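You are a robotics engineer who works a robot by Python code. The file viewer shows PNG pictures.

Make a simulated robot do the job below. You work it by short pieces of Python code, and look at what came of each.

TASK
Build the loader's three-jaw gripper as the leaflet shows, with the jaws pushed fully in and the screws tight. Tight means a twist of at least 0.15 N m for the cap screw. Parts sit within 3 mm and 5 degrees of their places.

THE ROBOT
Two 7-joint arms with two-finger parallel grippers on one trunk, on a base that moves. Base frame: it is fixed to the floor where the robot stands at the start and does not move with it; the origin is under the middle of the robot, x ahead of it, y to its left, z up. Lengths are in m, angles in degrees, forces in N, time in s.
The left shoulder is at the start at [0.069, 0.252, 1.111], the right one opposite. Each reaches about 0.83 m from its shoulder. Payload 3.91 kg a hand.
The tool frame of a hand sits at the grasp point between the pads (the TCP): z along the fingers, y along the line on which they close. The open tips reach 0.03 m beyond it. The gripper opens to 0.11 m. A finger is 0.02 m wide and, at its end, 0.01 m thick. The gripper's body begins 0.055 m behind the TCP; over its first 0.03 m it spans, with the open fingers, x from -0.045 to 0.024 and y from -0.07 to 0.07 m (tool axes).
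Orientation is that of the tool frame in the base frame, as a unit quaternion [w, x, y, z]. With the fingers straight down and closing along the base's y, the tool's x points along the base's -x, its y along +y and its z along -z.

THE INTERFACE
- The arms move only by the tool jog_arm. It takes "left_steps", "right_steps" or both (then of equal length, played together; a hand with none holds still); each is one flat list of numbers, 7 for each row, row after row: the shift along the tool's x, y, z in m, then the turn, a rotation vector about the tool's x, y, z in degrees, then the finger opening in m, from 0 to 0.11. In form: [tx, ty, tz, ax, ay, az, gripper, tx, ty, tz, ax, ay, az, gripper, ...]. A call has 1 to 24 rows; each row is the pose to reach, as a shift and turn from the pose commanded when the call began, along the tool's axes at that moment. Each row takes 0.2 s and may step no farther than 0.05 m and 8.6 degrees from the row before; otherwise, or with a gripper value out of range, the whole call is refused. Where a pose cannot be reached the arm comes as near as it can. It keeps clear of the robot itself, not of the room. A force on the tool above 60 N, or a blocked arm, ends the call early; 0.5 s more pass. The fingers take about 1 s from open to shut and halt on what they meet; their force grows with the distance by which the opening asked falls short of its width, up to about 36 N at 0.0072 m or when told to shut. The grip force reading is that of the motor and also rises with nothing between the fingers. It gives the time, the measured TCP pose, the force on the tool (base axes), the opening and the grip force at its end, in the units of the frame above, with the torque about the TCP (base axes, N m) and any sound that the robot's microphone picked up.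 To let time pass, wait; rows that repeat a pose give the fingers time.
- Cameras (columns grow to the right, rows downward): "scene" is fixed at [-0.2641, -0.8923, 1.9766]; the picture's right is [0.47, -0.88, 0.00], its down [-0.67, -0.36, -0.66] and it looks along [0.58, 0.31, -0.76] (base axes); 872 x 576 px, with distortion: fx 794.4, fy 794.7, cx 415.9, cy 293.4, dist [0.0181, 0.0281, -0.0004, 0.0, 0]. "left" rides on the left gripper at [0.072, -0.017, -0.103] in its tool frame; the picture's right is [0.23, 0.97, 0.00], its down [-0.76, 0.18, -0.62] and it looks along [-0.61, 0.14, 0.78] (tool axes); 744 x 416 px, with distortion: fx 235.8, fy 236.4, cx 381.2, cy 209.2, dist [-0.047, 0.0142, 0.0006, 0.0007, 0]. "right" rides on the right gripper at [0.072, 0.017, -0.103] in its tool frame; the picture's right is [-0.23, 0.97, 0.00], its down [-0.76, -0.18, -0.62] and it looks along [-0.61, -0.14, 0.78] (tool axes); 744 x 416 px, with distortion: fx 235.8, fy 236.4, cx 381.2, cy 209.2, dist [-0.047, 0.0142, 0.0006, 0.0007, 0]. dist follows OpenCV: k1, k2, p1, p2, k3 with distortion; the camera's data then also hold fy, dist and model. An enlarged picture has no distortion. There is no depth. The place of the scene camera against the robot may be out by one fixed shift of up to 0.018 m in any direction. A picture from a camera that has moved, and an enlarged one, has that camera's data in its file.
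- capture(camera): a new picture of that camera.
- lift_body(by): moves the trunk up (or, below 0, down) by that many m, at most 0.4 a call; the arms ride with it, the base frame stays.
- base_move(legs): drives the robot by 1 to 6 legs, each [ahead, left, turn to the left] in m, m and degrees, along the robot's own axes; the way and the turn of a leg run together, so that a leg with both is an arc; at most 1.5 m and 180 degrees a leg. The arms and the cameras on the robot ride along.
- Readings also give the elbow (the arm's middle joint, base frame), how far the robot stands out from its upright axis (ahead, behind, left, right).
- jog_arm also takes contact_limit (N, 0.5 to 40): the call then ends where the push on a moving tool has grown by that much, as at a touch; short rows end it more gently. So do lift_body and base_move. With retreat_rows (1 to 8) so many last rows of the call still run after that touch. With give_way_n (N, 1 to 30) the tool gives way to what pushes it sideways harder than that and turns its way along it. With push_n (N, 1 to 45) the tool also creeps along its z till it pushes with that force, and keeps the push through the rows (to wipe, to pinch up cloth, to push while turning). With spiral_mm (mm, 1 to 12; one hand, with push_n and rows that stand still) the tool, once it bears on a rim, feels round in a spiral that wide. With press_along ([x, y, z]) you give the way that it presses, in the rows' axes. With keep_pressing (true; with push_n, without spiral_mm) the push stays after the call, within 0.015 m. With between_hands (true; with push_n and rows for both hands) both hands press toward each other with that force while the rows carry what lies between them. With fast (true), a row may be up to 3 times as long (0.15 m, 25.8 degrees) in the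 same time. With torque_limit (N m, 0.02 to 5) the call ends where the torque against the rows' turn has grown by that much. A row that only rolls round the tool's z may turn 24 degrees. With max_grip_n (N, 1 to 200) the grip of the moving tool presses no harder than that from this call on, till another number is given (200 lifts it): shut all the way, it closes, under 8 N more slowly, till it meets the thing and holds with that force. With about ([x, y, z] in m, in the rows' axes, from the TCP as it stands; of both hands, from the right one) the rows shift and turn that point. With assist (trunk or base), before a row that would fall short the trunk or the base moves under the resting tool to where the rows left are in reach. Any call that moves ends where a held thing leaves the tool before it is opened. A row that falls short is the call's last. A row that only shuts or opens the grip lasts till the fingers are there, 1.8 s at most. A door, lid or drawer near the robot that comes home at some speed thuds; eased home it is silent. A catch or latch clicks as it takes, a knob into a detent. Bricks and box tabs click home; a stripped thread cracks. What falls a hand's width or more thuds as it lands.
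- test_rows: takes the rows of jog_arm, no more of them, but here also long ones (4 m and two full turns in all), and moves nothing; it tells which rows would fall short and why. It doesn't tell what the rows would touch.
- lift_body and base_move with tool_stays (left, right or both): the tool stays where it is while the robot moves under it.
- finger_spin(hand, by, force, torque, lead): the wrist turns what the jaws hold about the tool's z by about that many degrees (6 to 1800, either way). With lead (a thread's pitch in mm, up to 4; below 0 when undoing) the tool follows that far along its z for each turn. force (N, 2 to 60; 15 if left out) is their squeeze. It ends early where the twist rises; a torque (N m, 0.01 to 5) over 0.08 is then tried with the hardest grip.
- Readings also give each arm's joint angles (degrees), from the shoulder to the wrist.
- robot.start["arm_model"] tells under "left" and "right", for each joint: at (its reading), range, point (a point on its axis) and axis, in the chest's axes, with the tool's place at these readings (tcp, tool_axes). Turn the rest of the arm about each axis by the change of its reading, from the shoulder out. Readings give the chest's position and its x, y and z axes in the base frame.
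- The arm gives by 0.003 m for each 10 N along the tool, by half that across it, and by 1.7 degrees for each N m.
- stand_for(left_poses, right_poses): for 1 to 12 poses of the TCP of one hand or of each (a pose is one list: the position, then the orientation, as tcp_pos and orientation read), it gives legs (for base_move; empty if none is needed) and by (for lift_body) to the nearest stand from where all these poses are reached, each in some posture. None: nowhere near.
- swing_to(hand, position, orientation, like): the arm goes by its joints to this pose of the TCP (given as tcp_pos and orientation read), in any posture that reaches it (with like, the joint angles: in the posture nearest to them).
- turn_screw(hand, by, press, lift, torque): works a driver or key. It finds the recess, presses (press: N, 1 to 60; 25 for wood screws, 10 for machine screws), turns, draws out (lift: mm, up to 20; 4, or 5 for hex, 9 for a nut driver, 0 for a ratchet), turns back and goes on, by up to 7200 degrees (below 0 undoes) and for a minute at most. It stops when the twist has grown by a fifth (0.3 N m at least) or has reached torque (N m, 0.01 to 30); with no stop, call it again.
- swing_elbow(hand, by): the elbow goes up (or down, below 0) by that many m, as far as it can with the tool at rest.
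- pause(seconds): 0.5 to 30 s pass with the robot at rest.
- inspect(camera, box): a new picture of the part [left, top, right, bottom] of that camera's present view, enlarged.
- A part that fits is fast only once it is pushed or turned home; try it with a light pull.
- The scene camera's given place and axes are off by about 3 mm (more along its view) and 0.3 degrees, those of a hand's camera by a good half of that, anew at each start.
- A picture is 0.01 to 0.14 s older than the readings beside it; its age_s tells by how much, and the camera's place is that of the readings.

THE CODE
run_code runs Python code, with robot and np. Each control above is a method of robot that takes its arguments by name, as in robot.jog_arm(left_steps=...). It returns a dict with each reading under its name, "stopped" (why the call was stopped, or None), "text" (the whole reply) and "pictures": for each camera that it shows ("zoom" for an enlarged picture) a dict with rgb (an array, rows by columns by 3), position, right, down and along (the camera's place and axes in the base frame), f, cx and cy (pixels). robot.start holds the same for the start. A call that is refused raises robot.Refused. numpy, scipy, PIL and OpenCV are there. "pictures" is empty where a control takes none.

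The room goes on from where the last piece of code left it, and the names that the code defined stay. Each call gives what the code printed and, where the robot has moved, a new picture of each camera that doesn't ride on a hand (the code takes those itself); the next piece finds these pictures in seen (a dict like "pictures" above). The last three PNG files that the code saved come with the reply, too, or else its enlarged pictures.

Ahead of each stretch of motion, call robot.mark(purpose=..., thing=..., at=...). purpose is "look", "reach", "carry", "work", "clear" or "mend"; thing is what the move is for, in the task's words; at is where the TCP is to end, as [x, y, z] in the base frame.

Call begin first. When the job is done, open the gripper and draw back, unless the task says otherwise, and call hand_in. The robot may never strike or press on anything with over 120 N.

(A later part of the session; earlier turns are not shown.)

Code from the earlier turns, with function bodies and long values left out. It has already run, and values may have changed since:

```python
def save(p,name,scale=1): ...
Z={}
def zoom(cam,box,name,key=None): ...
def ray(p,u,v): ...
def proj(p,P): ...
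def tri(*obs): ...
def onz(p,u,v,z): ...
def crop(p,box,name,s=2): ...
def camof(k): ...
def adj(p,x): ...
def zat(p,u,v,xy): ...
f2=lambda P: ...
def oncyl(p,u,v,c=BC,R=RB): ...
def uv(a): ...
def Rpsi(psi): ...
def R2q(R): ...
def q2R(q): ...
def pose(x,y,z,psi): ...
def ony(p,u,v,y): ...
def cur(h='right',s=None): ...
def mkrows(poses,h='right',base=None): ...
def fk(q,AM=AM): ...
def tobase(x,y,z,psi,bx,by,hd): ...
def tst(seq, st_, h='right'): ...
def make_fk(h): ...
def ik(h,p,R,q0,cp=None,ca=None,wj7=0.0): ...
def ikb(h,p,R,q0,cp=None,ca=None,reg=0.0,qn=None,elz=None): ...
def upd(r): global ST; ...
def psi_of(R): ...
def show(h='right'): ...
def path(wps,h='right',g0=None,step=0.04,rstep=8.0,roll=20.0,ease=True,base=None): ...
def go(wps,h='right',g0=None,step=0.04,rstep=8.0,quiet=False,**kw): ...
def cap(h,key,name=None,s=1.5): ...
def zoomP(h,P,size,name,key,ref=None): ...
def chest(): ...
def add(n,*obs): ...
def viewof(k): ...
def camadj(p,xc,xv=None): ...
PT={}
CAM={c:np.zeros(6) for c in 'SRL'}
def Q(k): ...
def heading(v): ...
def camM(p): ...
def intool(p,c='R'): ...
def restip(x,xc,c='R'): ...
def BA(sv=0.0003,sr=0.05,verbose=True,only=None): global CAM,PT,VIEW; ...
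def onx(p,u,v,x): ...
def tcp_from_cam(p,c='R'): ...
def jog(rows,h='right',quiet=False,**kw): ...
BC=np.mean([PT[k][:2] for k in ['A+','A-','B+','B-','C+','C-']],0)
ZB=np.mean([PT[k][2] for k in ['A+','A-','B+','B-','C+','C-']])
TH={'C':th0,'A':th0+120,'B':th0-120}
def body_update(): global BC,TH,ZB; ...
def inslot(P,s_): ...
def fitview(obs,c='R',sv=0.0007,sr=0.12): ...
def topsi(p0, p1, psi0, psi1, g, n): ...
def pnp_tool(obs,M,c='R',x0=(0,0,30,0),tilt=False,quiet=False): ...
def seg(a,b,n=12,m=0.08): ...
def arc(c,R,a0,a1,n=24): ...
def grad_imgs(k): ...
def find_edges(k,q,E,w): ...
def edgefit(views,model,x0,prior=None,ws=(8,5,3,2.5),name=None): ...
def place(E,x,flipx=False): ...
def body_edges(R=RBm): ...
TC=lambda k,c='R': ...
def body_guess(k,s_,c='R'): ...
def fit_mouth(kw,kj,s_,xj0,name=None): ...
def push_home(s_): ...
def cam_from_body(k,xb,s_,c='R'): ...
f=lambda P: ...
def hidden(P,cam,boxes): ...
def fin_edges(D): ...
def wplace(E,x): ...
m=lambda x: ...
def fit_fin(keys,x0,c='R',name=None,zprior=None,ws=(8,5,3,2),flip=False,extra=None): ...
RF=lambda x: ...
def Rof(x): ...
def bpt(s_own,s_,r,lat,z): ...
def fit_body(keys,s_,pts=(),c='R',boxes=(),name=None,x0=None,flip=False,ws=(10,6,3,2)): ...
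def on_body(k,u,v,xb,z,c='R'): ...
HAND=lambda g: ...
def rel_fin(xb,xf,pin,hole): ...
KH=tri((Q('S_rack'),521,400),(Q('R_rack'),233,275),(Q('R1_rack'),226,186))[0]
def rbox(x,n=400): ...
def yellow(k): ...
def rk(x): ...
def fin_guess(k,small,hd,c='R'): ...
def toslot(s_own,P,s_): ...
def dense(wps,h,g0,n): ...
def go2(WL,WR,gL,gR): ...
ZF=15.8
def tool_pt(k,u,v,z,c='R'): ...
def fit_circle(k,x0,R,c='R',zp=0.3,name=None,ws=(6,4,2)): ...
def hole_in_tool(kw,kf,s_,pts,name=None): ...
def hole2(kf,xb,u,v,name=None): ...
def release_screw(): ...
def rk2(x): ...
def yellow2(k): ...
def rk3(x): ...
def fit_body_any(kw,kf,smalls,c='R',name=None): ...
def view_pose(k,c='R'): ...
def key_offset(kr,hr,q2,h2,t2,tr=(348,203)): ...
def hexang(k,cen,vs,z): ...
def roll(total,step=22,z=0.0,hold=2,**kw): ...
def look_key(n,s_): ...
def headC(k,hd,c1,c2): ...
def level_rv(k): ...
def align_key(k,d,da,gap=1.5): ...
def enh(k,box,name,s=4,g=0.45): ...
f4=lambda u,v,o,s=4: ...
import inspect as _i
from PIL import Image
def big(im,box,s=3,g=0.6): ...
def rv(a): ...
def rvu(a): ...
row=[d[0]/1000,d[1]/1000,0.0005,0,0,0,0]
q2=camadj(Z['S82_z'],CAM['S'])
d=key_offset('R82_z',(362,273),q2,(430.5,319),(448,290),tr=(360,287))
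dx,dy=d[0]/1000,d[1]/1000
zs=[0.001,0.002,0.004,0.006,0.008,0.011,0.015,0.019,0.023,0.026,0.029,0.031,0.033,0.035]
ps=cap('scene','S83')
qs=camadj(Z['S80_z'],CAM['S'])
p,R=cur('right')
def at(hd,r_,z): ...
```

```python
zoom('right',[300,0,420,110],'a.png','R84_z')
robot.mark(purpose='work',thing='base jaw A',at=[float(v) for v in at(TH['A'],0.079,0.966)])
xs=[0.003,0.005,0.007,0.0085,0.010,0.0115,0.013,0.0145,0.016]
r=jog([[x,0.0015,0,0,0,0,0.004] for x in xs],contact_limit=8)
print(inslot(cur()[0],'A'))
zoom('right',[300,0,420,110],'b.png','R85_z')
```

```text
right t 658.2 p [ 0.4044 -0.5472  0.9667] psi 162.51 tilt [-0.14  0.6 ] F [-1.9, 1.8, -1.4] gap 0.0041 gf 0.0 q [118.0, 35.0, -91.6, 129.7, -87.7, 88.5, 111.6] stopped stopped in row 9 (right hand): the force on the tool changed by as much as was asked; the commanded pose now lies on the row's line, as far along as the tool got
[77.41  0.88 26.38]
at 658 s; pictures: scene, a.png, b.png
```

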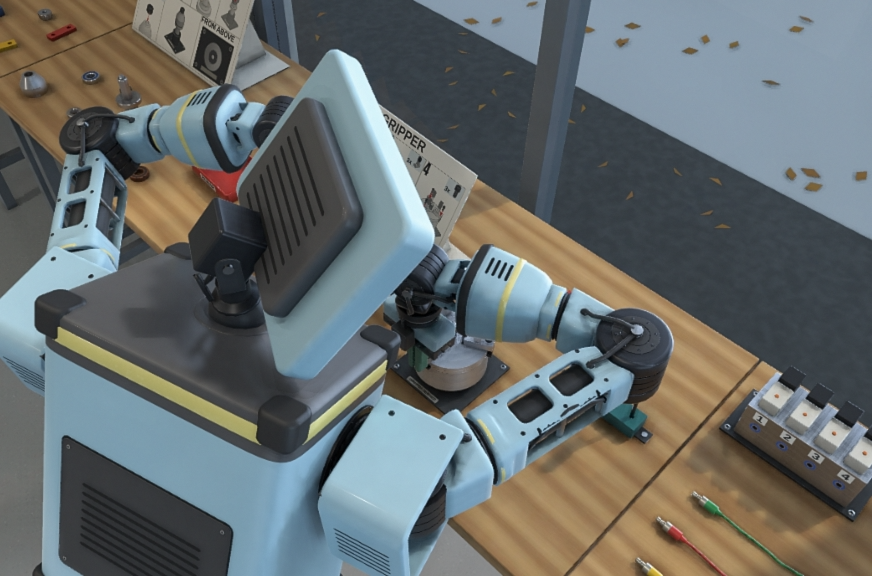

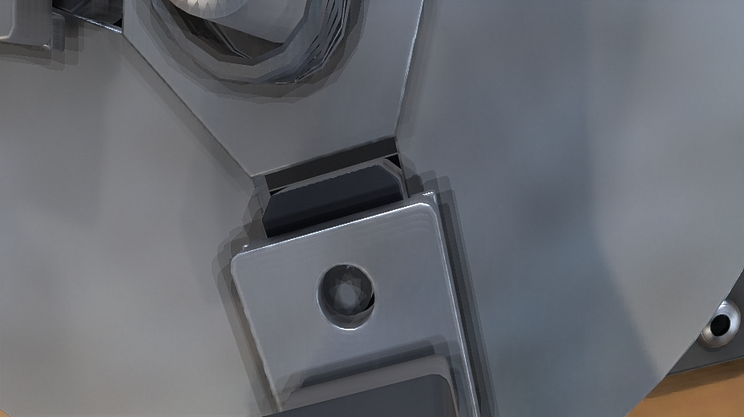

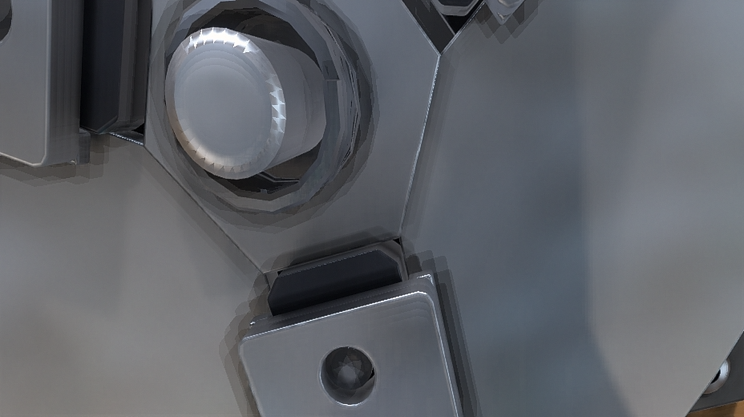

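```python
def orbit(h0,h1,ps0,z=0.966):
    w=[(at(h0,0.088,z),ps0,0.004)]
    for f_,r_ in ((0.1,0.094),(0.3,0.096),(0.5,0.096),(0.7,0.096),(0.9,0.094),(1.0,0.090),(1.0,0.090)):
        w.append((at(h0+(h1-h0)*f_,r_,z),ps0+(h1-h0)*f_,0.004))
    return go(w,'right',g0=0.004)
def push_in(s_):
    robot.mark(purpose='work',thing='base jaw '+s_,at=[float(v) for v in at(TH[s_],0.078,0.966)])
    e=inslot(cur()[0],s_); print(e)
    dy=float(np.clip(-e[1]/1000,-0.003,0.003))
    xs=[0.003,0.005,0.007,0.0085,0.010,0.0115,0.013,0.0145,0.016,0.0175,0.019]
    r=jog([[x,dy,0,0,0,0,0.004] for x in xs],contact_limit=8)
    print(inslot(cur()[0],s_))
robot.mark(purpose='reach',thing='base jaw B',at=[float(v) for v in at(TH['B'],0.090,0.966)])
r=orbit(TH['A'],TH['A']+120,TH['A']-360)
zoom('right',[300,0,420,110],'a.png','R86_z')
if not r['stopped']:
    push_in('B')
    zoom('right',[300,0,420,110],'b.png','R87_z')
```

```text
right t 661.9 p [ 0.4983 -0.6562  0.9661] psi -77.34 tilt [ 0.41 -0.04] F [0.0, -0.2, -0.2] gap 0.0044 gf 0.2 q [115.9, 50.3, -90.8, 116.4, -89.5, 89.3, -37.1] stopped None
[88.84  0.52 25.78]
right t 664.1 p [ 0.4965 -0.6461  0.9661] psi -77.50 tilt [ 0.27 -0.22] F [0.2, -1.5, 1.3] gap 0.0044 gf 0.0 q [115.8, 49.1, -90.6, 116.7, -89.6, 89.5, -35.4] stopped stopped in row 8 (right hand): the force on the tool changed by as much as was asked; the commanded pose now lies on the row's line, as far along as the tool got
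[78.59  0.96 25.78]
at 664 s; pictures: scene, a.png, b.png
```

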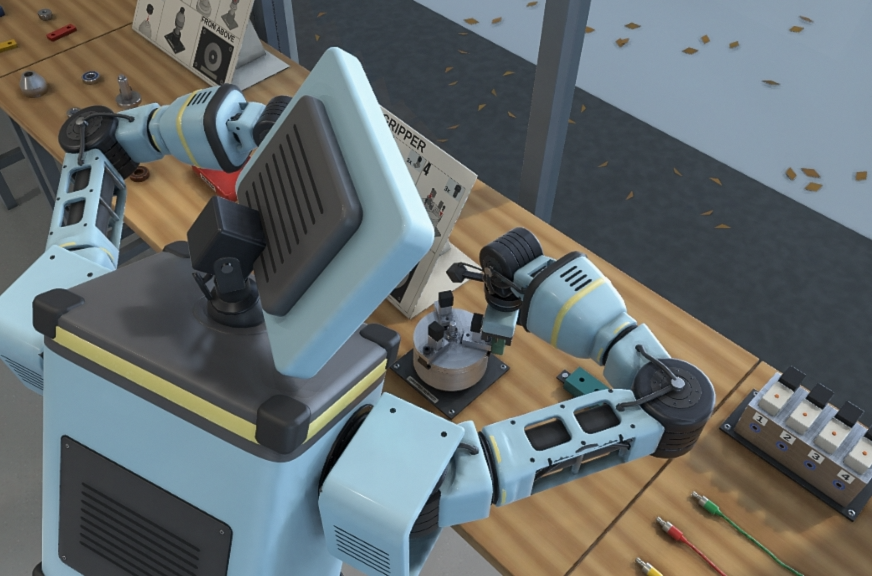

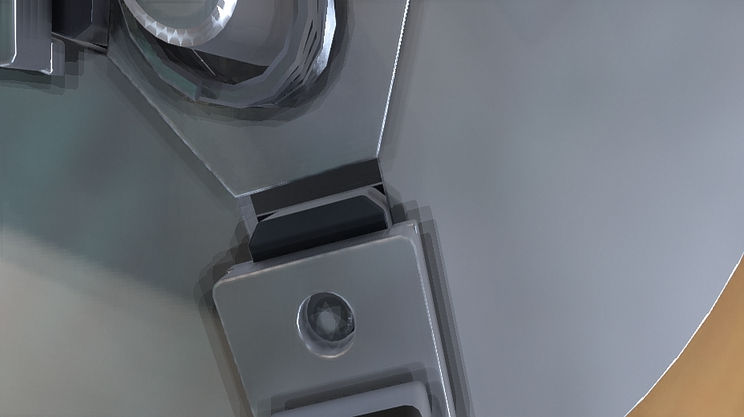

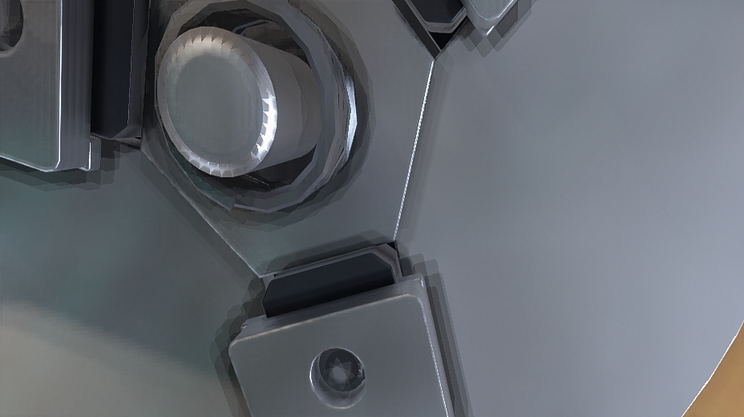

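```python
robot.mark(purpose='reach',thing='base jaw C',at=[float(v) for v in at(TH['C'],0.090,0.966)])
r=orbit(TH['B'],TH['B']+120,TH['B'])
zoom('right',[300,0,420,110],'a.png','R88_z')
if not r['stopped']:
    push_in('C')
    zoom('right',[300,0,420,110],'b.png','R89_z')
    zoom('scene',[400,280,520,360],'c.png','S89_z')
```

```text
right t 668.0 p [ 0.5459 -0.5097  0.9674] psi 42.82 tilt [-0.13 -0.3 ] F [-0.2, 0.1, -0.2] gap 0.0044 gf 0.1 q [115.4, 23.6, -90.1, 97.2, -90.0, 90.1, -149.6] stopped None
[90.15 -1.43 27.08]
right t 670.3 p [ 0.5357 -0.5148  0.9655] psi 42.71 tilt [-0.05 -0.51] F [3.1, 2.4, 1.1] gap 0.0044 gf 0.4 q [115.3, 25.3, -90.0, 100.2, -90.1, 90.0, -148.2] stopped stopped in row 9 (right hand): the force on the tool changed by as much as was asked; the commanded pose now lies on the row's line, as far along as the tool got
[79.18  1.71 25.18]
at 670 s; pictures: scene, a.png, b.png, c.png
```

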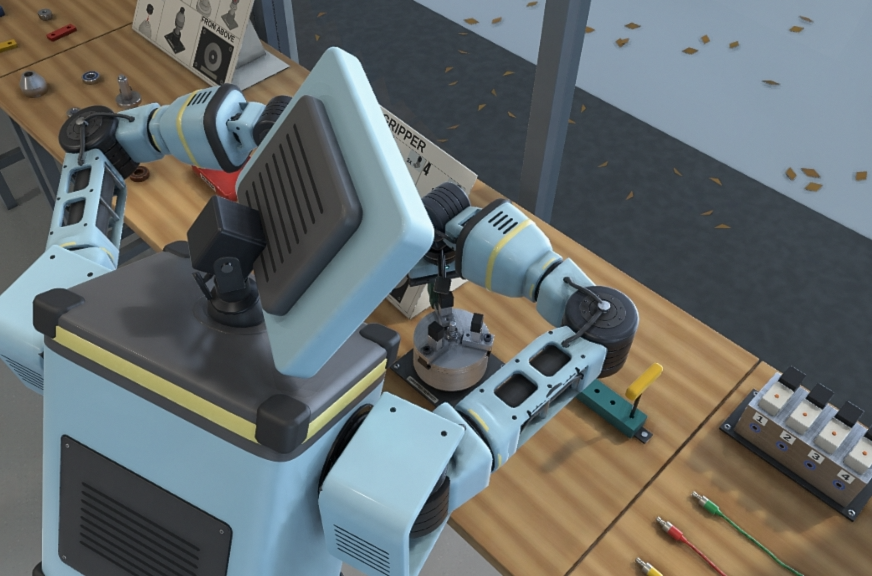

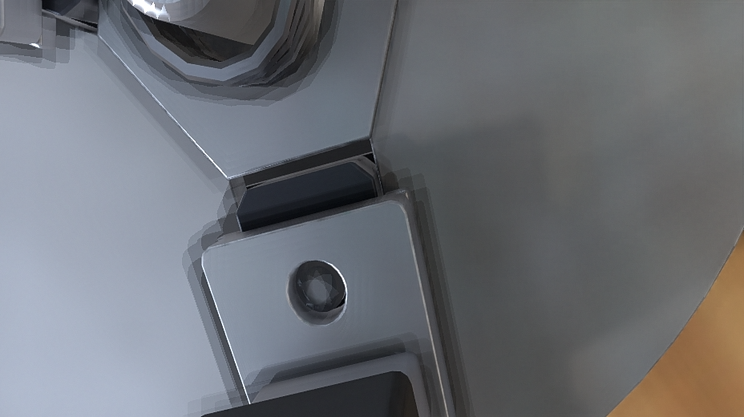

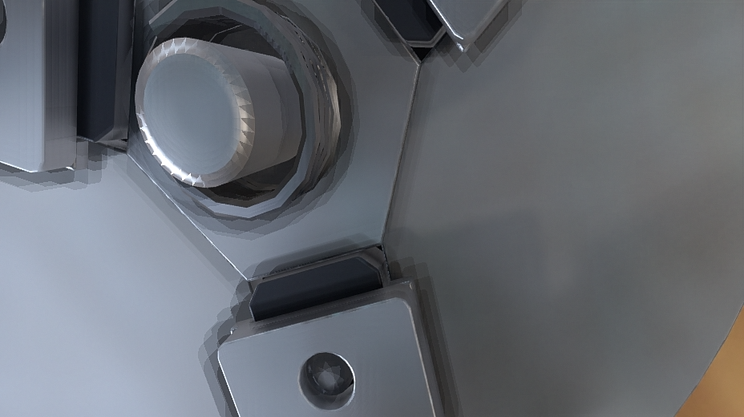

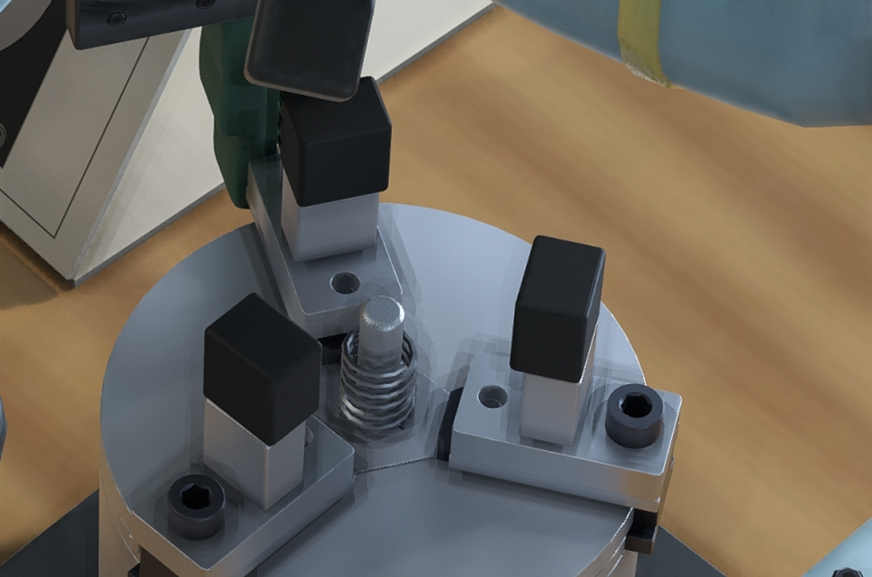

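```python
print(list(Z.keys()))
print({k:np.round(v,4) for k,v in PT.items()})
```

```text
['body', 'j1', 'star', 'R_body', 'R_left', 'L_body', 'L_jf', 'L_f', 'R_right', 'S_body', 'S_rack', 'S_j1', 'R_rack', 'R_j1', 'R_jL', 'S_fB', 'S_jL', 'L_slot', 'R_slot', 'R_leg', 'S_leg', 'R1', 'R1_j1', 'R1_body', 'R1_rack', 'R1_j2', 'R1_plate', 'R2', 'R2_j1', 'R2_rack', 'R2_body', 'R2_slotB', 'R2_fC', 'R3', 'R3_j1', 'R3_j1b', 'S_j1b', 'S_all', 'R3_tips', 'R3_slotB', 'R3_fC', 'R4', 'R4_j1', 'R5', 'R5_j1', 'S_j1c', 'R4_j1b', 'R6', 'R6_j1', 'R7', 'R7_j1', 'R7_j1b', 'R7_j1c', 'R7_nose', 'R7_rear', 'R8', 'R8_mouth', 'S_B', 'R8_wide', 'R9_mouth', 'S_B2', 'R9_nose', 'R10_mouth', 'S_B3', 'R11_mouth', 'S_B4', 'R12', 'R12_j2', 'R12_star', 'R13_j2', 'R14_mouth', 'R14_wide', 'S_A', 'R15_mouth', 'R15_wide', 'R16_mouth', 'R16_wide', 'R17', 'R17_j', 'R17_fA', 'R17_fB', 'R18_j', 'R19_mouth', 'R19_wide', 'S_C', 'R20_mouth', 'R20_wide', 'R21_mouth', 'R22_mouth', 'R22_wide', 'S_C2', 'R23', 'R23_f', 'R23_f2', 'R24_f', 'R25_f', 'R25_wide', 'S_fC', 'R26_f', 'R26_wide', 'S_fC2', 'S_fC3', 'R27_f', 'R27_f2', 'R28_f', 'R29_f', 'R29_wide', 'S_fB2', 'R30_f', 'R30_wide', 'S_fB3', 'L1', 'L2', 'L2_f', 'R31_s', 'L2_leaf', 'L2_f2', 'L3_f', 'L4_f', 'L4_wide', 'S_fA', 'L5_f', 'L5_wide', 'S_fA2', 'R32_s', 'L6', 'L6_b', 'S_3f', 'R33_s', 'R34_s', 'R35_s', 'S_s1', 'R36_f', 'R36_wide', 'L7', 'L7_h', 'R37_f', 'R37_wide', 'L8', 'L8_h', 'R38_s', 'L9', 'L9_h', 'R39_s', 'R40_s', 'R41_f', 'R41_wide', 'S_sB', 'S_sB2', 'R42_s', 'R42', 'S_k', 'R42_end', 'R42_h1', 'R43_s', 'R43', 'R44_s', 'R45_f', 'R45_wide', 'L10', 'L10_h', 'L11', 'L11_h', 'R46', 'R46_k', 'S_3s', 'R47_k', 'R48_k', 'S_k2', 'R48_tip', 'R49_f', 'R49_wide', 'S_kB', 'S_kB2', 'R50_f', 'R50_wide', 'S_kB3', 'R51_f', 'R52_f', 'R52_wide', 'L12', 'L12_h', 'R53_f', 'L13', 'L13_h',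 'R54_f', 'R54_z', 'L14', 'L14_h', 'R55_f', 'R55_z', 'L15', 'L15_h', 'R56_z', 'L16', 'L16_h', 'R57_z', 'L17', 'L17_h', 'R58_z', 'L58', 'L58_h', 'R59_z', 'L59', 'L59_h', 'L60', 'L60_h', 'L61', 'L61_h', 'R61_z', 'R62_z', 'L62', 'L62_h', 'R63_z', 'L63', 'L63_h', 'R66_z', 'S66_z', 'L66', 'L66_h', 'R67_z', 'L67', 'L67_h', 'S67_z', 'R68_z', 'L68', 'L68_h', 'R69_z', 'L69', 'L69_h', 'R70_z', 'S_70', 'R71_z', 'S_71', 'R72_z', 'S_72', 'R73_z', 'S_73', 'R74_z', 'S_74', 'R75_z', 'S_75', 'R76_z', 'S_76', 'R77_z', 'S_77', 'R78_z', 'S_78', 'R79_w', 'R79_z', 'S79', 'S79_z', 'R80', 'S80_z', 'S80_k', 'R81_w', 'R81_z', 'S81', 'S81_z', 'R82_z', 'S82', 'S82_z', 'R83_w', 'S83', 'S83_z', 'R84', 'S84_z', 'R84_z', 'R85_z', 'R86_z', 'R87_z', 'R88_z', 'R89_z', 'S89_z']
{'psNL': array([ 0.4351, -0.4869,  0.8597]), 'psFL': array([ 0.5604, -0.5258,  0.8597]), 'psNR': array([ 0.3956, -0.6127,  0.8597]), 'jL_hole': array([ 0.4204, -0.3767,  0.8706]), 'jL_c1': array([ 0.4231, -0.3887,  0.8705]), 'jL_c2': array([ 0.4327, -0.3743,  0.8703]), 'fA_small': array([ 0.4223, -0.301 ,  0.8647]), 'fB_big': array([ 0.5374, -0.2076,  0.8647]), 'j1_hole': array([ 0.4635, -0.6994,  0.8705]), 'j1_pin': array([ 0.432 , -0.6903,  0.8756]), 'j1_c1': array([ 0.4696, -0.7101,  0.8705]), 'j1_c2': array([ 0.4744, -0.6937,  0.8704]), 'fC_small': array([ 0.41  , -0.8456,  0.8647]), 's1': array([ 0.5471, -0.7847,  0.8841]), 's2': array([ 0.5374, -0.8153,  0.8842]), 's3': array([ 0.5279, -0.8458,  0.8842]), 'rk1': array([ 0.4924, -0.8928,  0.876 ]), 'rk2': array([ 0.5343, -0.7601,  0.8759]), 'rk1b': array([ 0.4931, -0.8932,  0.8504]), 'rk2b': array([ 0.5346, -0.7602,  0.8504]), 'C+': array([ 0.5188, -0.52  ,  0.9401]), 'C-': array([ 0.5311, -0.5336,  0.9404]), 'B+': array([ 0.5011, -0.6293,  0.9404]), 'B-': array([ 0.4831, -0.6332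,  0.9404]), 'A+': array([ 0.4157, -0.5595,  0.9403]), 'A-': array([ 0.4212, -0.5419,  0.9403]), 'hA+': array([ 0.461 , -0.5734,  0.9404]), 'hA-': array([ 0.4666, -0.556 ,  0.9404]), 'hB-': array([ 0.4733, -0.5868,  0.9404]), 'hB+': array([ 0.4912, -0.5828,  0.9403]), 'pintop': array([ 0.4786, -0.5692,  0.9779]), 'psFR': array([ 0.5217, -0.6523,  0.8597]), 'fC_big': array([ 0.4429, -0.8487,  0.8647]), 'j2_hole': array([ 0.652 , -0.8349,  0.8705]), 'j2_pin': array([ 0.6849, -0.8392,  0.8756]), 'star': array([ 0.7299, -0.7188,  0.8687]), 'j1n_hole': array([ 0.4105, -0.6573,  0.8705]), 'j1n_c1': array([ 0.4155, -0.6685,  0.8705]), 'j1n_c2': array([ 0.4219, -0.6527,  0.8704]), 'j1n_pin': array([ 0.3801, -0.6453,  0.8756]), 't8_n1': array([ 0.4856, -0.6431,  0.9457]), 't8_n2': array([ 0.4873, -0.6407,  0.9459]), 't8_n3': array([ 0.5   , -0.638 ,  0.9458]), 't8_n4': array([ 0.5025, -0.6396,  0.9458]), 't8_pin': array([ 0.4961, -0.6495,  0.951 ])}
at 670 s; pictures: none, as the robot has not moved
```

```python
save(Z['L2_leaf'],'a.png')
save(Z['R12_star'],'b.png')
p=cap('left','L90','c.png')
```

```text
at 670 s; pictures: a.png, b.png, c.png
```

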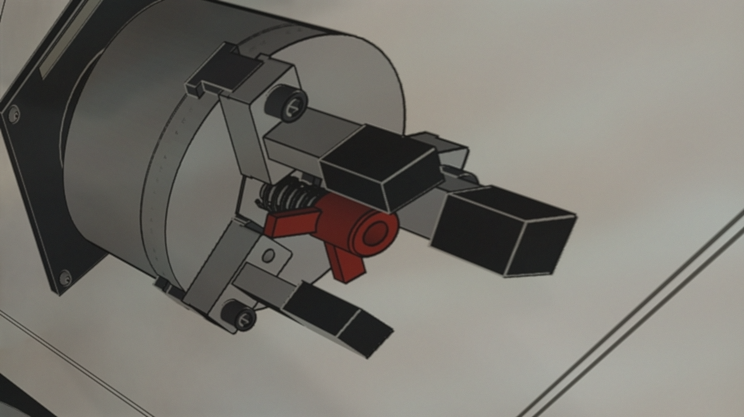

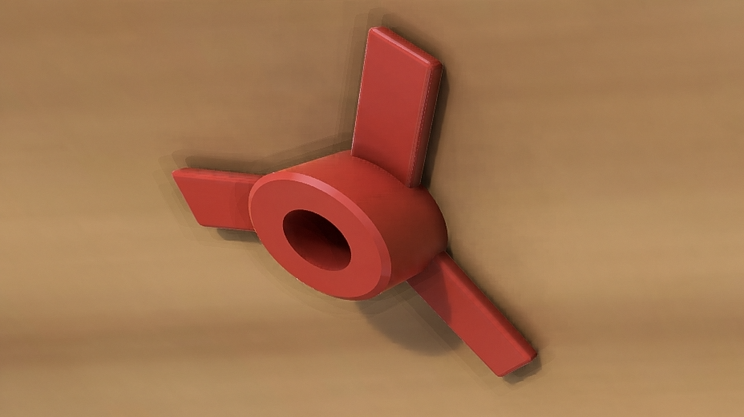

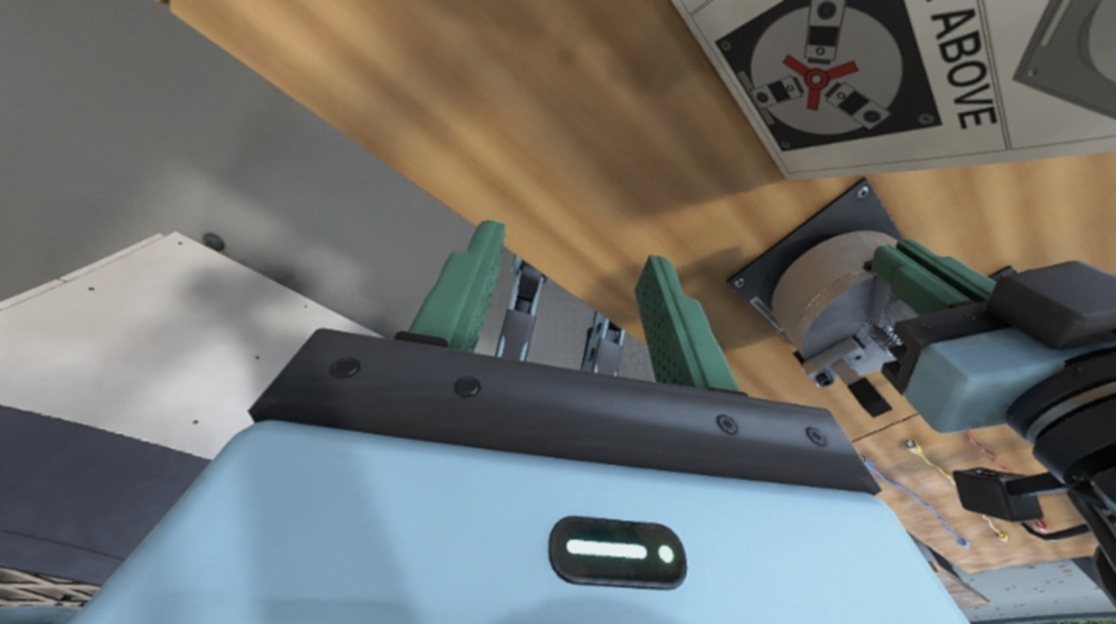

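```python
zoom('left',[460,0,660,112],'a.png','L90_top')
```

```text
at 670 s; pictures: a.png
```

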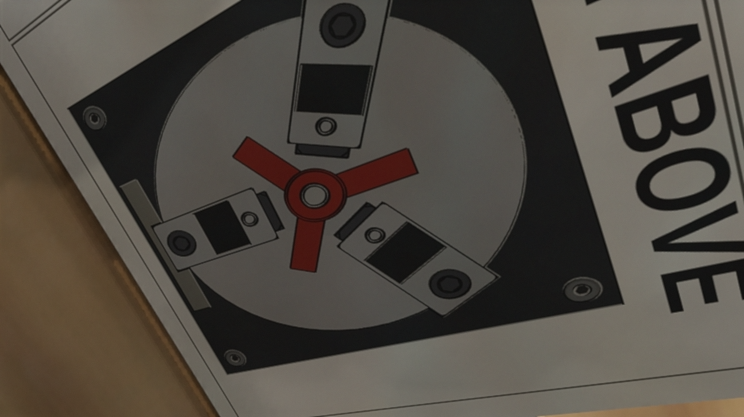

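```python
SP=np.array([0.7303,-0.7192])
robot.mark(purpose='reach',thing='red star',at=[0.7303,-0.7192,0.887])
r=go([(at(TH['C'],0.088,0.968),42.5,0.004),
      (at(28,0.100,0.985),34,0.010),
      ((0.610,-0.595,0.990),12,0.030),
      ((0.695,-0.685,0.970),-15,0.046),
      ((*SP,0.940),-25.8,0.046),
      ((*SP,0.925),-25.8,0.046),((*SP,0.922),-25.8,0.046),((*SP,0.922),-25.8,0.046)],'right',g0=0.004)
pp=cap('right','R91','a.png')
zoomP('right',[*SP,0.860],130,'b.png','R91_star',pp)
```

```text
right t 673.6 p [ 0.7284 -0.7227  0.9217] psi -25.88 tilt [0.1  0.45] F [-0.1, -0.5, -0.9] gap 0.0466 gf 0.1 q [110.8, 22.0, -89.4, 39.8, -91.6, 86.8, -136.7] stopped None
at 674 s; pictures: scene, a.png, b.png
```

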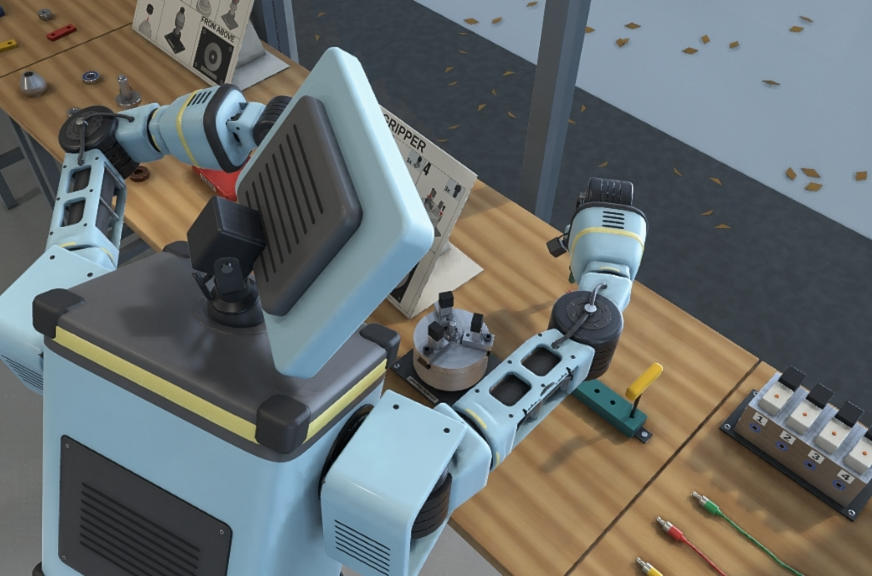

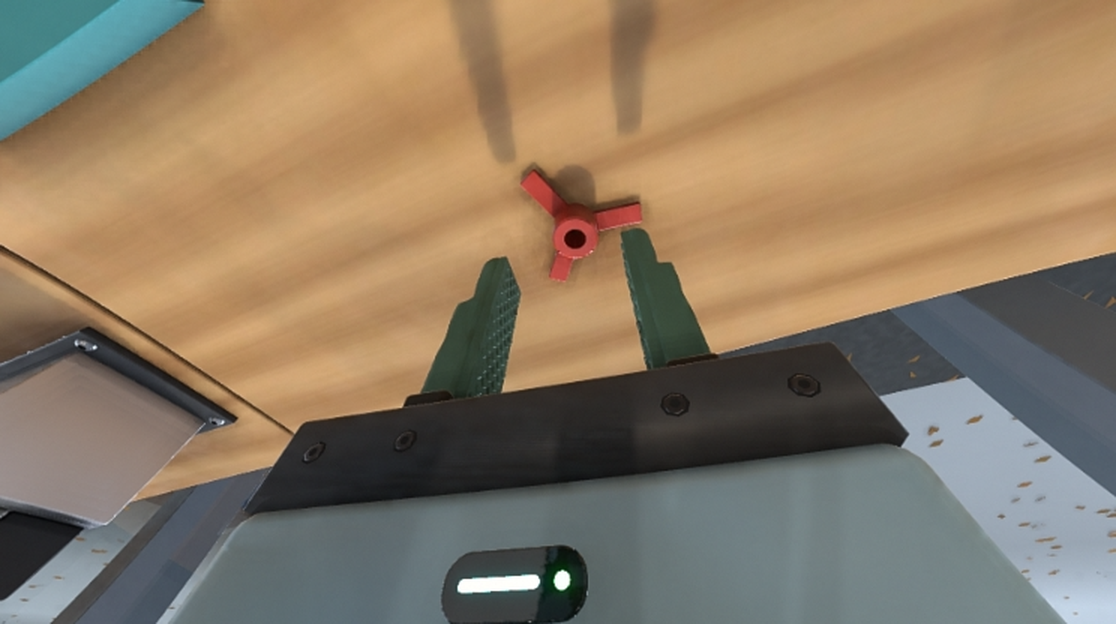

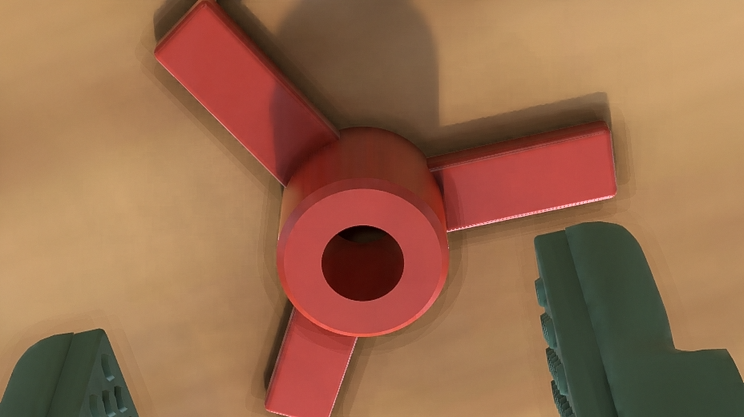

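```python
q=camadj(Z['R91_star'],CAM['R'])
p,R=cur('right')
for zt in (0.8687,):
    c=onz(q,362.5,263,zt); print('hole',c,R.T@(c-p)*1000)
    print('hole dia',np.linalg.norm(onz(q,321.5,263,zt)-onz(q,404,263,zt))*1000,np.linalg.norm(onz(q,362.5,225.5,zt)-onz(q,362.5,301,zt))*1000)
    print('hub dia',np.linalg.norm(onz(q,277,258,zt-0.001)-onz(q,450,258,zt-0.001))*1000)
za=0.8535
a1=[onz(q,*x,za) for x in ((610,127),(616,195),(436,171),(448,231))]
a2=[onz(q,*x,za) for x in ((156,54),(208,3),(286,186),(337,141))]
a3=[onz(q,*x,za) for x in ((266,409),(297,312),(333,413),(357,338))]
print('arm1',heading(a1[0]-a1[2]),heading(a1[1]-a1[3]),'w',np.linalg.norm(a1[0]-a1[1])*1000)
print('arm2',heading(a2[0]-a2[2]),heading(a2[1]-a2[3]),'w',np.linalg.norm(a2[0]-a2[1])*1000)
print('arm3',heading(a3[0]-a3[1]),heading(a3[2]-a3[3]))
t1=(a1[0]+a1[1])/2; t2=(a2[0]+a2[1])/2
print(heading(t1-c),heading(t2-c),np.linalg.norm((t1-c)[:2]),np.linalg.norm((t2-c)[:2]))
```

```text
hole [ 0.7291 -0.7182  0.8687] [ 0.9415  4.4698 53.001 ]
hole dia 10.379174844037767 10.359518354838984
hub dia 21.850908922099478
arm1 66.03078706424753 64.21740452948126 w 9.451734025434199
arm2 -176.66104237218693 -176.8189707615071 w 9.262535688605421
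arm3 -56.24111709630018 -54.592764904779216
63.25665565514092 -175.9458475761357 0.03367122997739131 0.032921081834058626
at 674 s; pictures: none, as the robot has not moved
```

```python
robot.mark(purpose='reach',thing='red star',at=[0.7295,-0.7185,0.887])
rows=[[0.0009,0.0045,0.015,0,0,0,0.040],[0.0009,0.0045,0.029,0,0,0,0.036],[0.0009,0.0045,0.0345,0,0,0,0.034],[0.0009,0.0045,0.0345,0,0,0,0.034]]
r=jog(rows)
zoom('right',[320,110,440,200],'a.png','R92_star')
```

```text
right t 674.9 p [ 0.7297 -0.7175  0.8857] psi -26.02 tilt [-0.01  0.47] F [-0.3, 0.3, -0.2] gap 0.0336 gf 0.1 q [107.7, 20.0, -89.7, 36.5, -92.2, 83.6, -137.9] stopped None
at 675 s; pictures: scene, a.png
```

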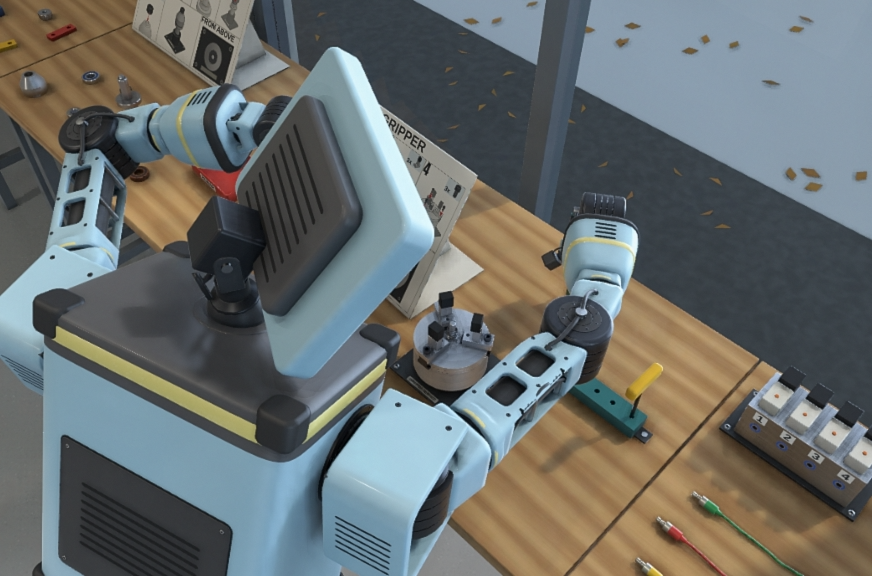

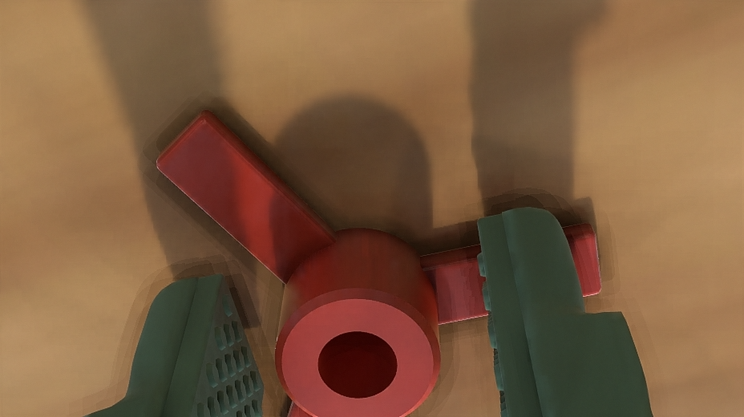

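```python
r=jog([[0,0,0,0,0,0,0.0]],max_grip_n=25)
zoom('right',[310,115,450,225],'a.png','R93_star')
```

```text
right t 675.9 p [ 0.7296 -0.7175  0.8856] psi -26.02 tilt [-0.01  0.47] F [-0.2, -0.9, 0.2] gap 0.0205 gf 22.7 q [107.7, 20.0, -89.7, 36.5, -92.2, 83.6, -137.9] stopped None
at 676 s; pictures: scene, a.png
```

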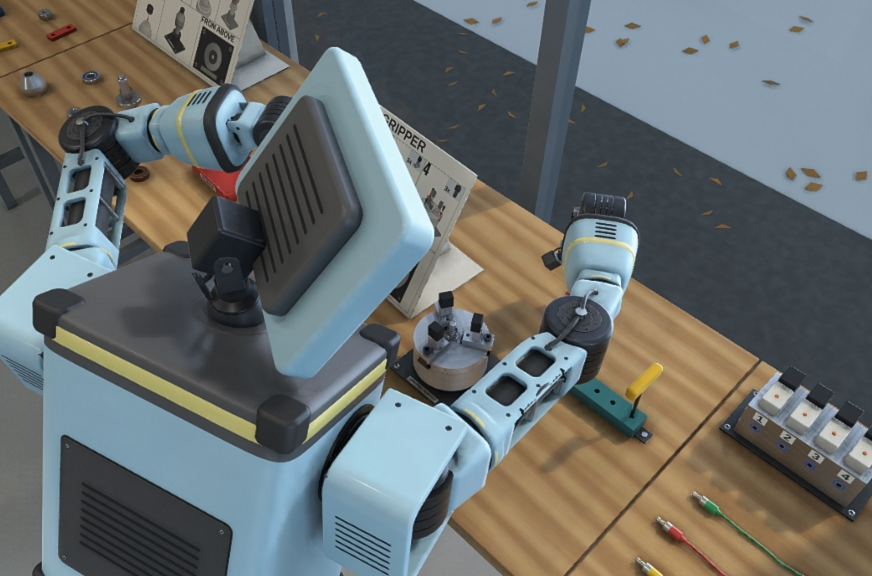

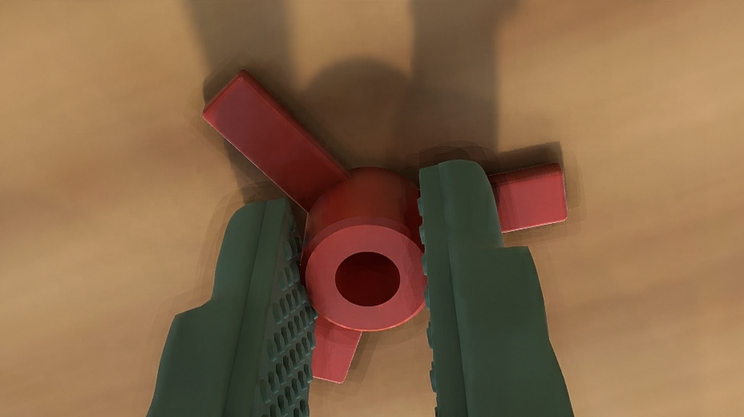

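```python
k='R93_star'
ch=tool_pt(k,367.5,278.5,16.9); print('hole in tool',ch)
tA_=(tool_pt(k,204,113,32.1)+tool_pt(k,246,73,32.1))/2; tB_=(tool_pt(k,562,169,32.1)+tool_pt(k,567,218,32.1))/2
print(tA_,tB_,heading(tA_-ch),heading(tB_-ch),np.linalg.norm((tA_-ch)[:2]),np.linalg.norm((tB_-ch)[:2]))
# arm at tool angle a has world heading psi+180-a
a_m=np.mean([heading(tA_-ch)+120,heading(tB_-ch)]); psiS=102.53-180+a_m; print(a_m,psiS)
Rs=Rpsi(psiS); tS=np.array([0.4785,-0.5694])-(Rs@(ch/1000))[:2]; print(tS)
p,R=cur('right')
robot.mark(purpose='carry',thing='red star',at=[float(tS[0]),float(tS[1]),0.997])
r=go([((p[0],p[1],0.905),-26,0),
      ((0.700,-0.700,0.990),-20,0),
      ((0.600,-0.642,1.055),-5,0),
      ((0.520,-0.594,1.060),8,0),
      ((*tS,1.054),psiS,0),
      ((*tS,1.044),psiS,0),
      ((*tS,1.032),psiS,0),((*tS,1.026),psiS,0),((*tS,1.026),psiS,0)],'right',g0=0)
zoom('right',[310,115,450,225],'a.png','R94_star')
zoom('scene',[420,290,490,345],'b.png','S94_z')
pl=cap('left','L94'); zoomP('left',[*BC,0.982],70,'c.png','L94_z',pl)
```

```text
hole in tool [-0.0603  0.2533 16.9   ]
[ 28.8132 -15.9108  32.1   ] [-0.7384 34.0737 32.1   ] -29.24112461393298 91.14859485445609 33.090151869213415 33.82719041090145
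90.95373512026156 13.483735120261557
[ 0.4785 -0.5697]
right t 679.4 p [ 0.4797 -0.5704  1.0257] psi 13.33 tilt [0.1  0.13] F [-0.4, 0.1, 0.6] gap 0.0205 gf 22.7 q [121.4, 37.0, -86.1, 115.8, -82.0, 94.6, -114.5] stopped None
at 679 s; pictures: scene, a.png, b.png, c.png
```

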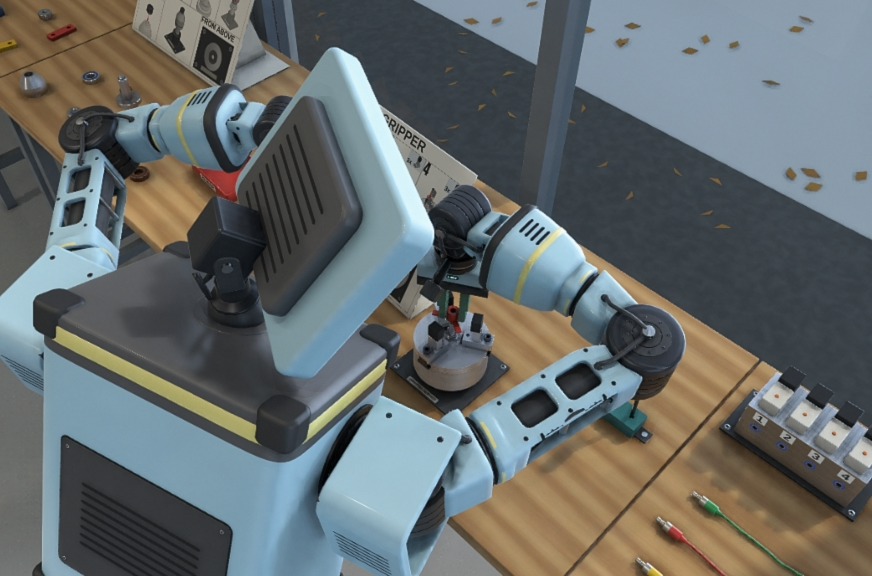

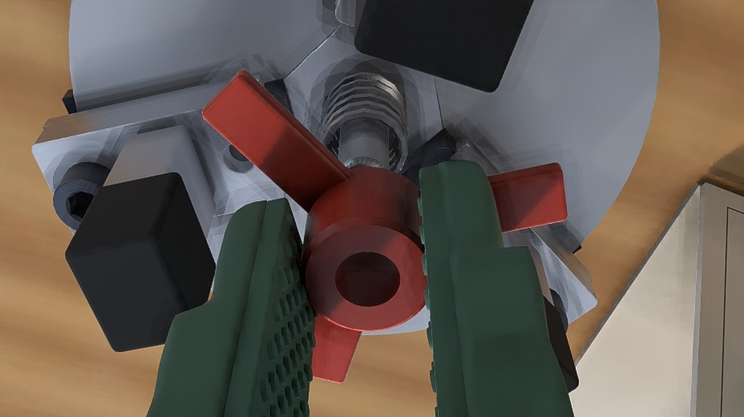

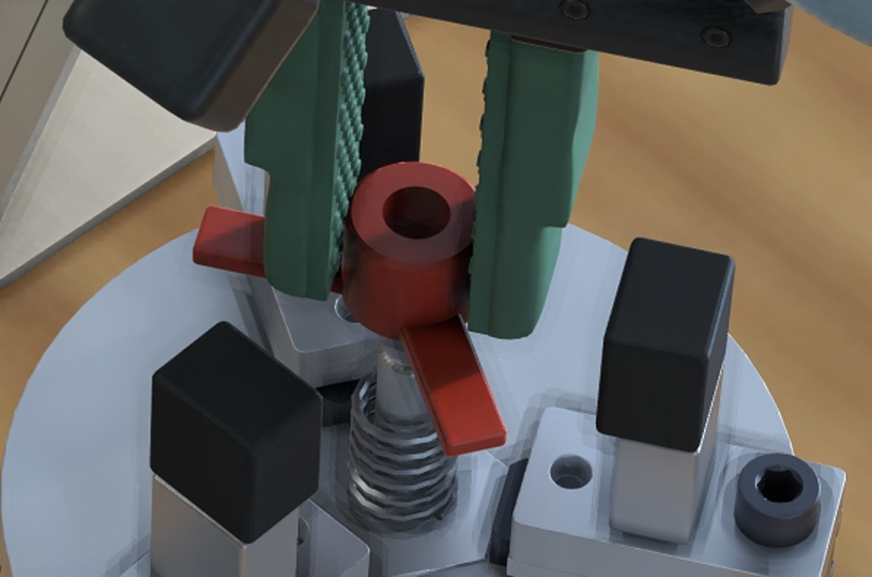

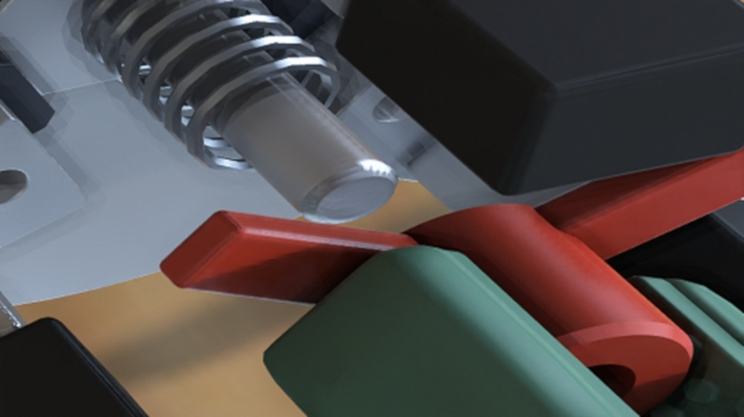

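```python
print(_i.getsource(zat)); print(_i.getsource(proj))
qs=camadj(Z['S94_z'],CAM['S']); qs0=camadj(Z['S89_z'],CAM['S']); qr=camadj(Z['R94_star'],CAM['R']); ql=camadj(Z['L94_z'],CAM['L'])
pinS=onz(qs0,382.5,312,0.9779); print('pin by scene',pinS,proj(qs,pinS))
Image.fromarray(big(Z['R94_star']['rgb'],(290,60,450,340),3,0.8)).save('a.png')
Image.fromarray(big(Z['S94_z']['rgb'],(320,140,520,440),3,0.8)).save('b.png')
p,R=cur('right')
H,e=tri((qs,416,212),(qr,367.5,278.5)); print('hole',H,e,R.T@(H-p)*1000)
for uvp in ((364,178),(364,181)):
    Pn,e=tri((qs,*proj(qs,pinS)),(qr,*uvp)); print('pin',Pn,e,R.T@(Pn-H)*1000)
print('left',proj(ql,pinS),proj(ql,H))
```

```text
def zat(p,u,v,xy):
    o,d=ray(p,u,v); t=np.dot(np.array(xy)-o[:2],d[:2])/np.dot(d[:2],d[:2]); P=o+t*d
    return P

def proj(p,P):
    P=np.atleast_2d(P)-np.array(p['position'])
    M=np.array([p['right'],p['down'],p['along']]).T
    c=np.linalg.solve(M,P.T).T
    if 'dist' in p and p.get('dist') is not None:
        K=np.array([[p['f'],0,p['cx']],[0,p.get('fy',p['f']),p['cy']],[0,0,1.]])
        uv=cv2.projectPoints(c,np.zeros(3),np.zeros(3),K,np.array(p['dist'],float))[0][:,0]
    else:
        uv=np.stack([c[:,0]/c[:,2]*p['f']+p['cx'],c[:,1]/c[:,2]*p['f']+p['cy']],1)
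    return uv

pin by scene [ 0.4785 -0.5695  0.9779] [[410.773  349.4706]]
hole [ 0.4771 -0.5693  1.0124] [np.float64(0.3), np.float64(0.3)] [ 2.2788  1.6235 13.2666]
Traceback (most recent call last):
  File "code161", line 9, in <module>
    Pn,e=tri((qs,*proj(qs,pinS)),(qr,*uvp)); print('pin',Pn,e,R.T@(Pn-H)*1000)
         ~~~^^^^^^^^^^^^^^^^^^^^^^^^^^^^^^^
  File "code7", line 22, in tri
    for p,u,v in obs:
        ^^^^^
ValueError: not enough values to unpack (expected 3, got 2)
at 679 s; pictures: a.png, b.png
```

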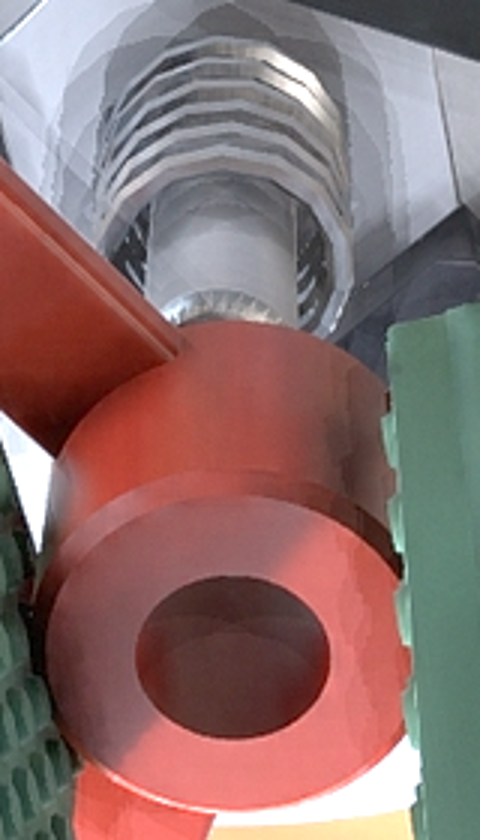

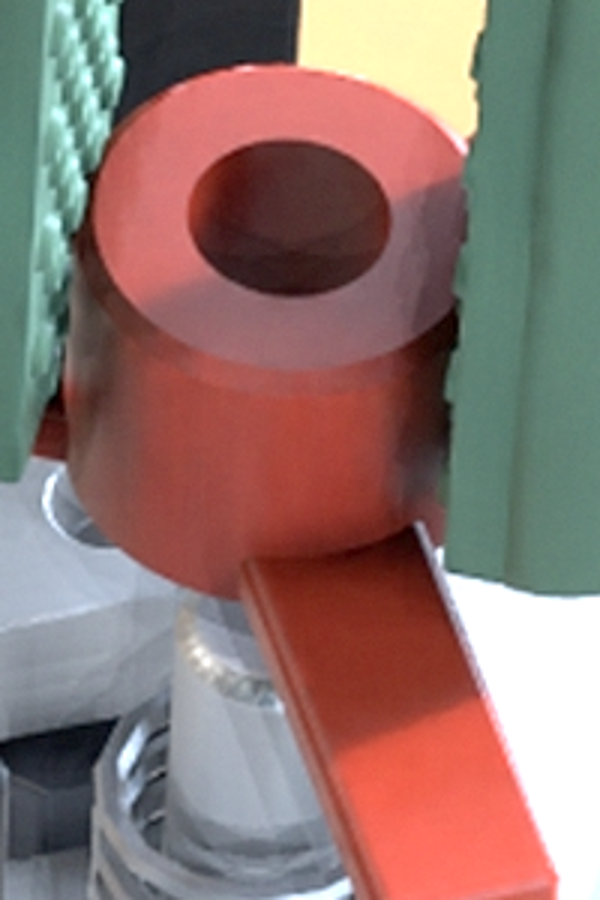

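```python
p,R=cur('right')
zH=p[2]-0.0169
Hs=onz(qs,416.5,212.5,zH); print('scene: pin-hole (base mm)',(pinS-Hs)*1000)
Hr=onz(qr,367.5,279,zH); Pr=onz(qr,364,178,0.9769); print('right: pin-hole',(Pr-Hr)*1000,'pin dia',np.linalg.norm(onz(qr,339,178,0.9769)-onz(qr,389,178,0.9769))*1000)
def plane(q,a,b):
    o,d1=ray(q,*a); _,d2=ray(q,*b); n=np.cross(d1,d2); return o,n/np.linalg.norm(n)
o,n=plane(ql,(545,214),(686,333)); print('hub silhouette normal',n)
Pl=onz(ql,351,193,0.9779); print('pin by left',Pl)
# distance of the pin's axis (at the hub's height) from the hub's silhouette plane; 10.9 if coaxial
print('dist',np.dot(np.array([Pl[0],Pl[1],1.0])-o,n)*1000)
o2,n2=plane(ql,(287,76),(390,166)); print('pin sil',n2,np.dot(np.array([Pl[0],Pl[1],0.97])-o2,n2)*1000)
Image.fromarray(big(Z['L94_z']['rgb'],(260,40,744,417),2,0.8)).save('a.png')
```

```text
scene: pin-hole (base mm) [ -1.6678  -1.2574 -30.9   ]
right: pin-hole [ -1.7349  -0.8677 -31.9   ] pin dia 9.422865809654638
hub silhouette normal [-0.9823  0.1864  0.0185]
pin by left [ 0.4796 -0.5715  0.9779]
dist 11.681785307207031
pin sil [-0.9788  0.2036  0.0212] 4.612662065375129
at 679 s; pictures: a.png
```

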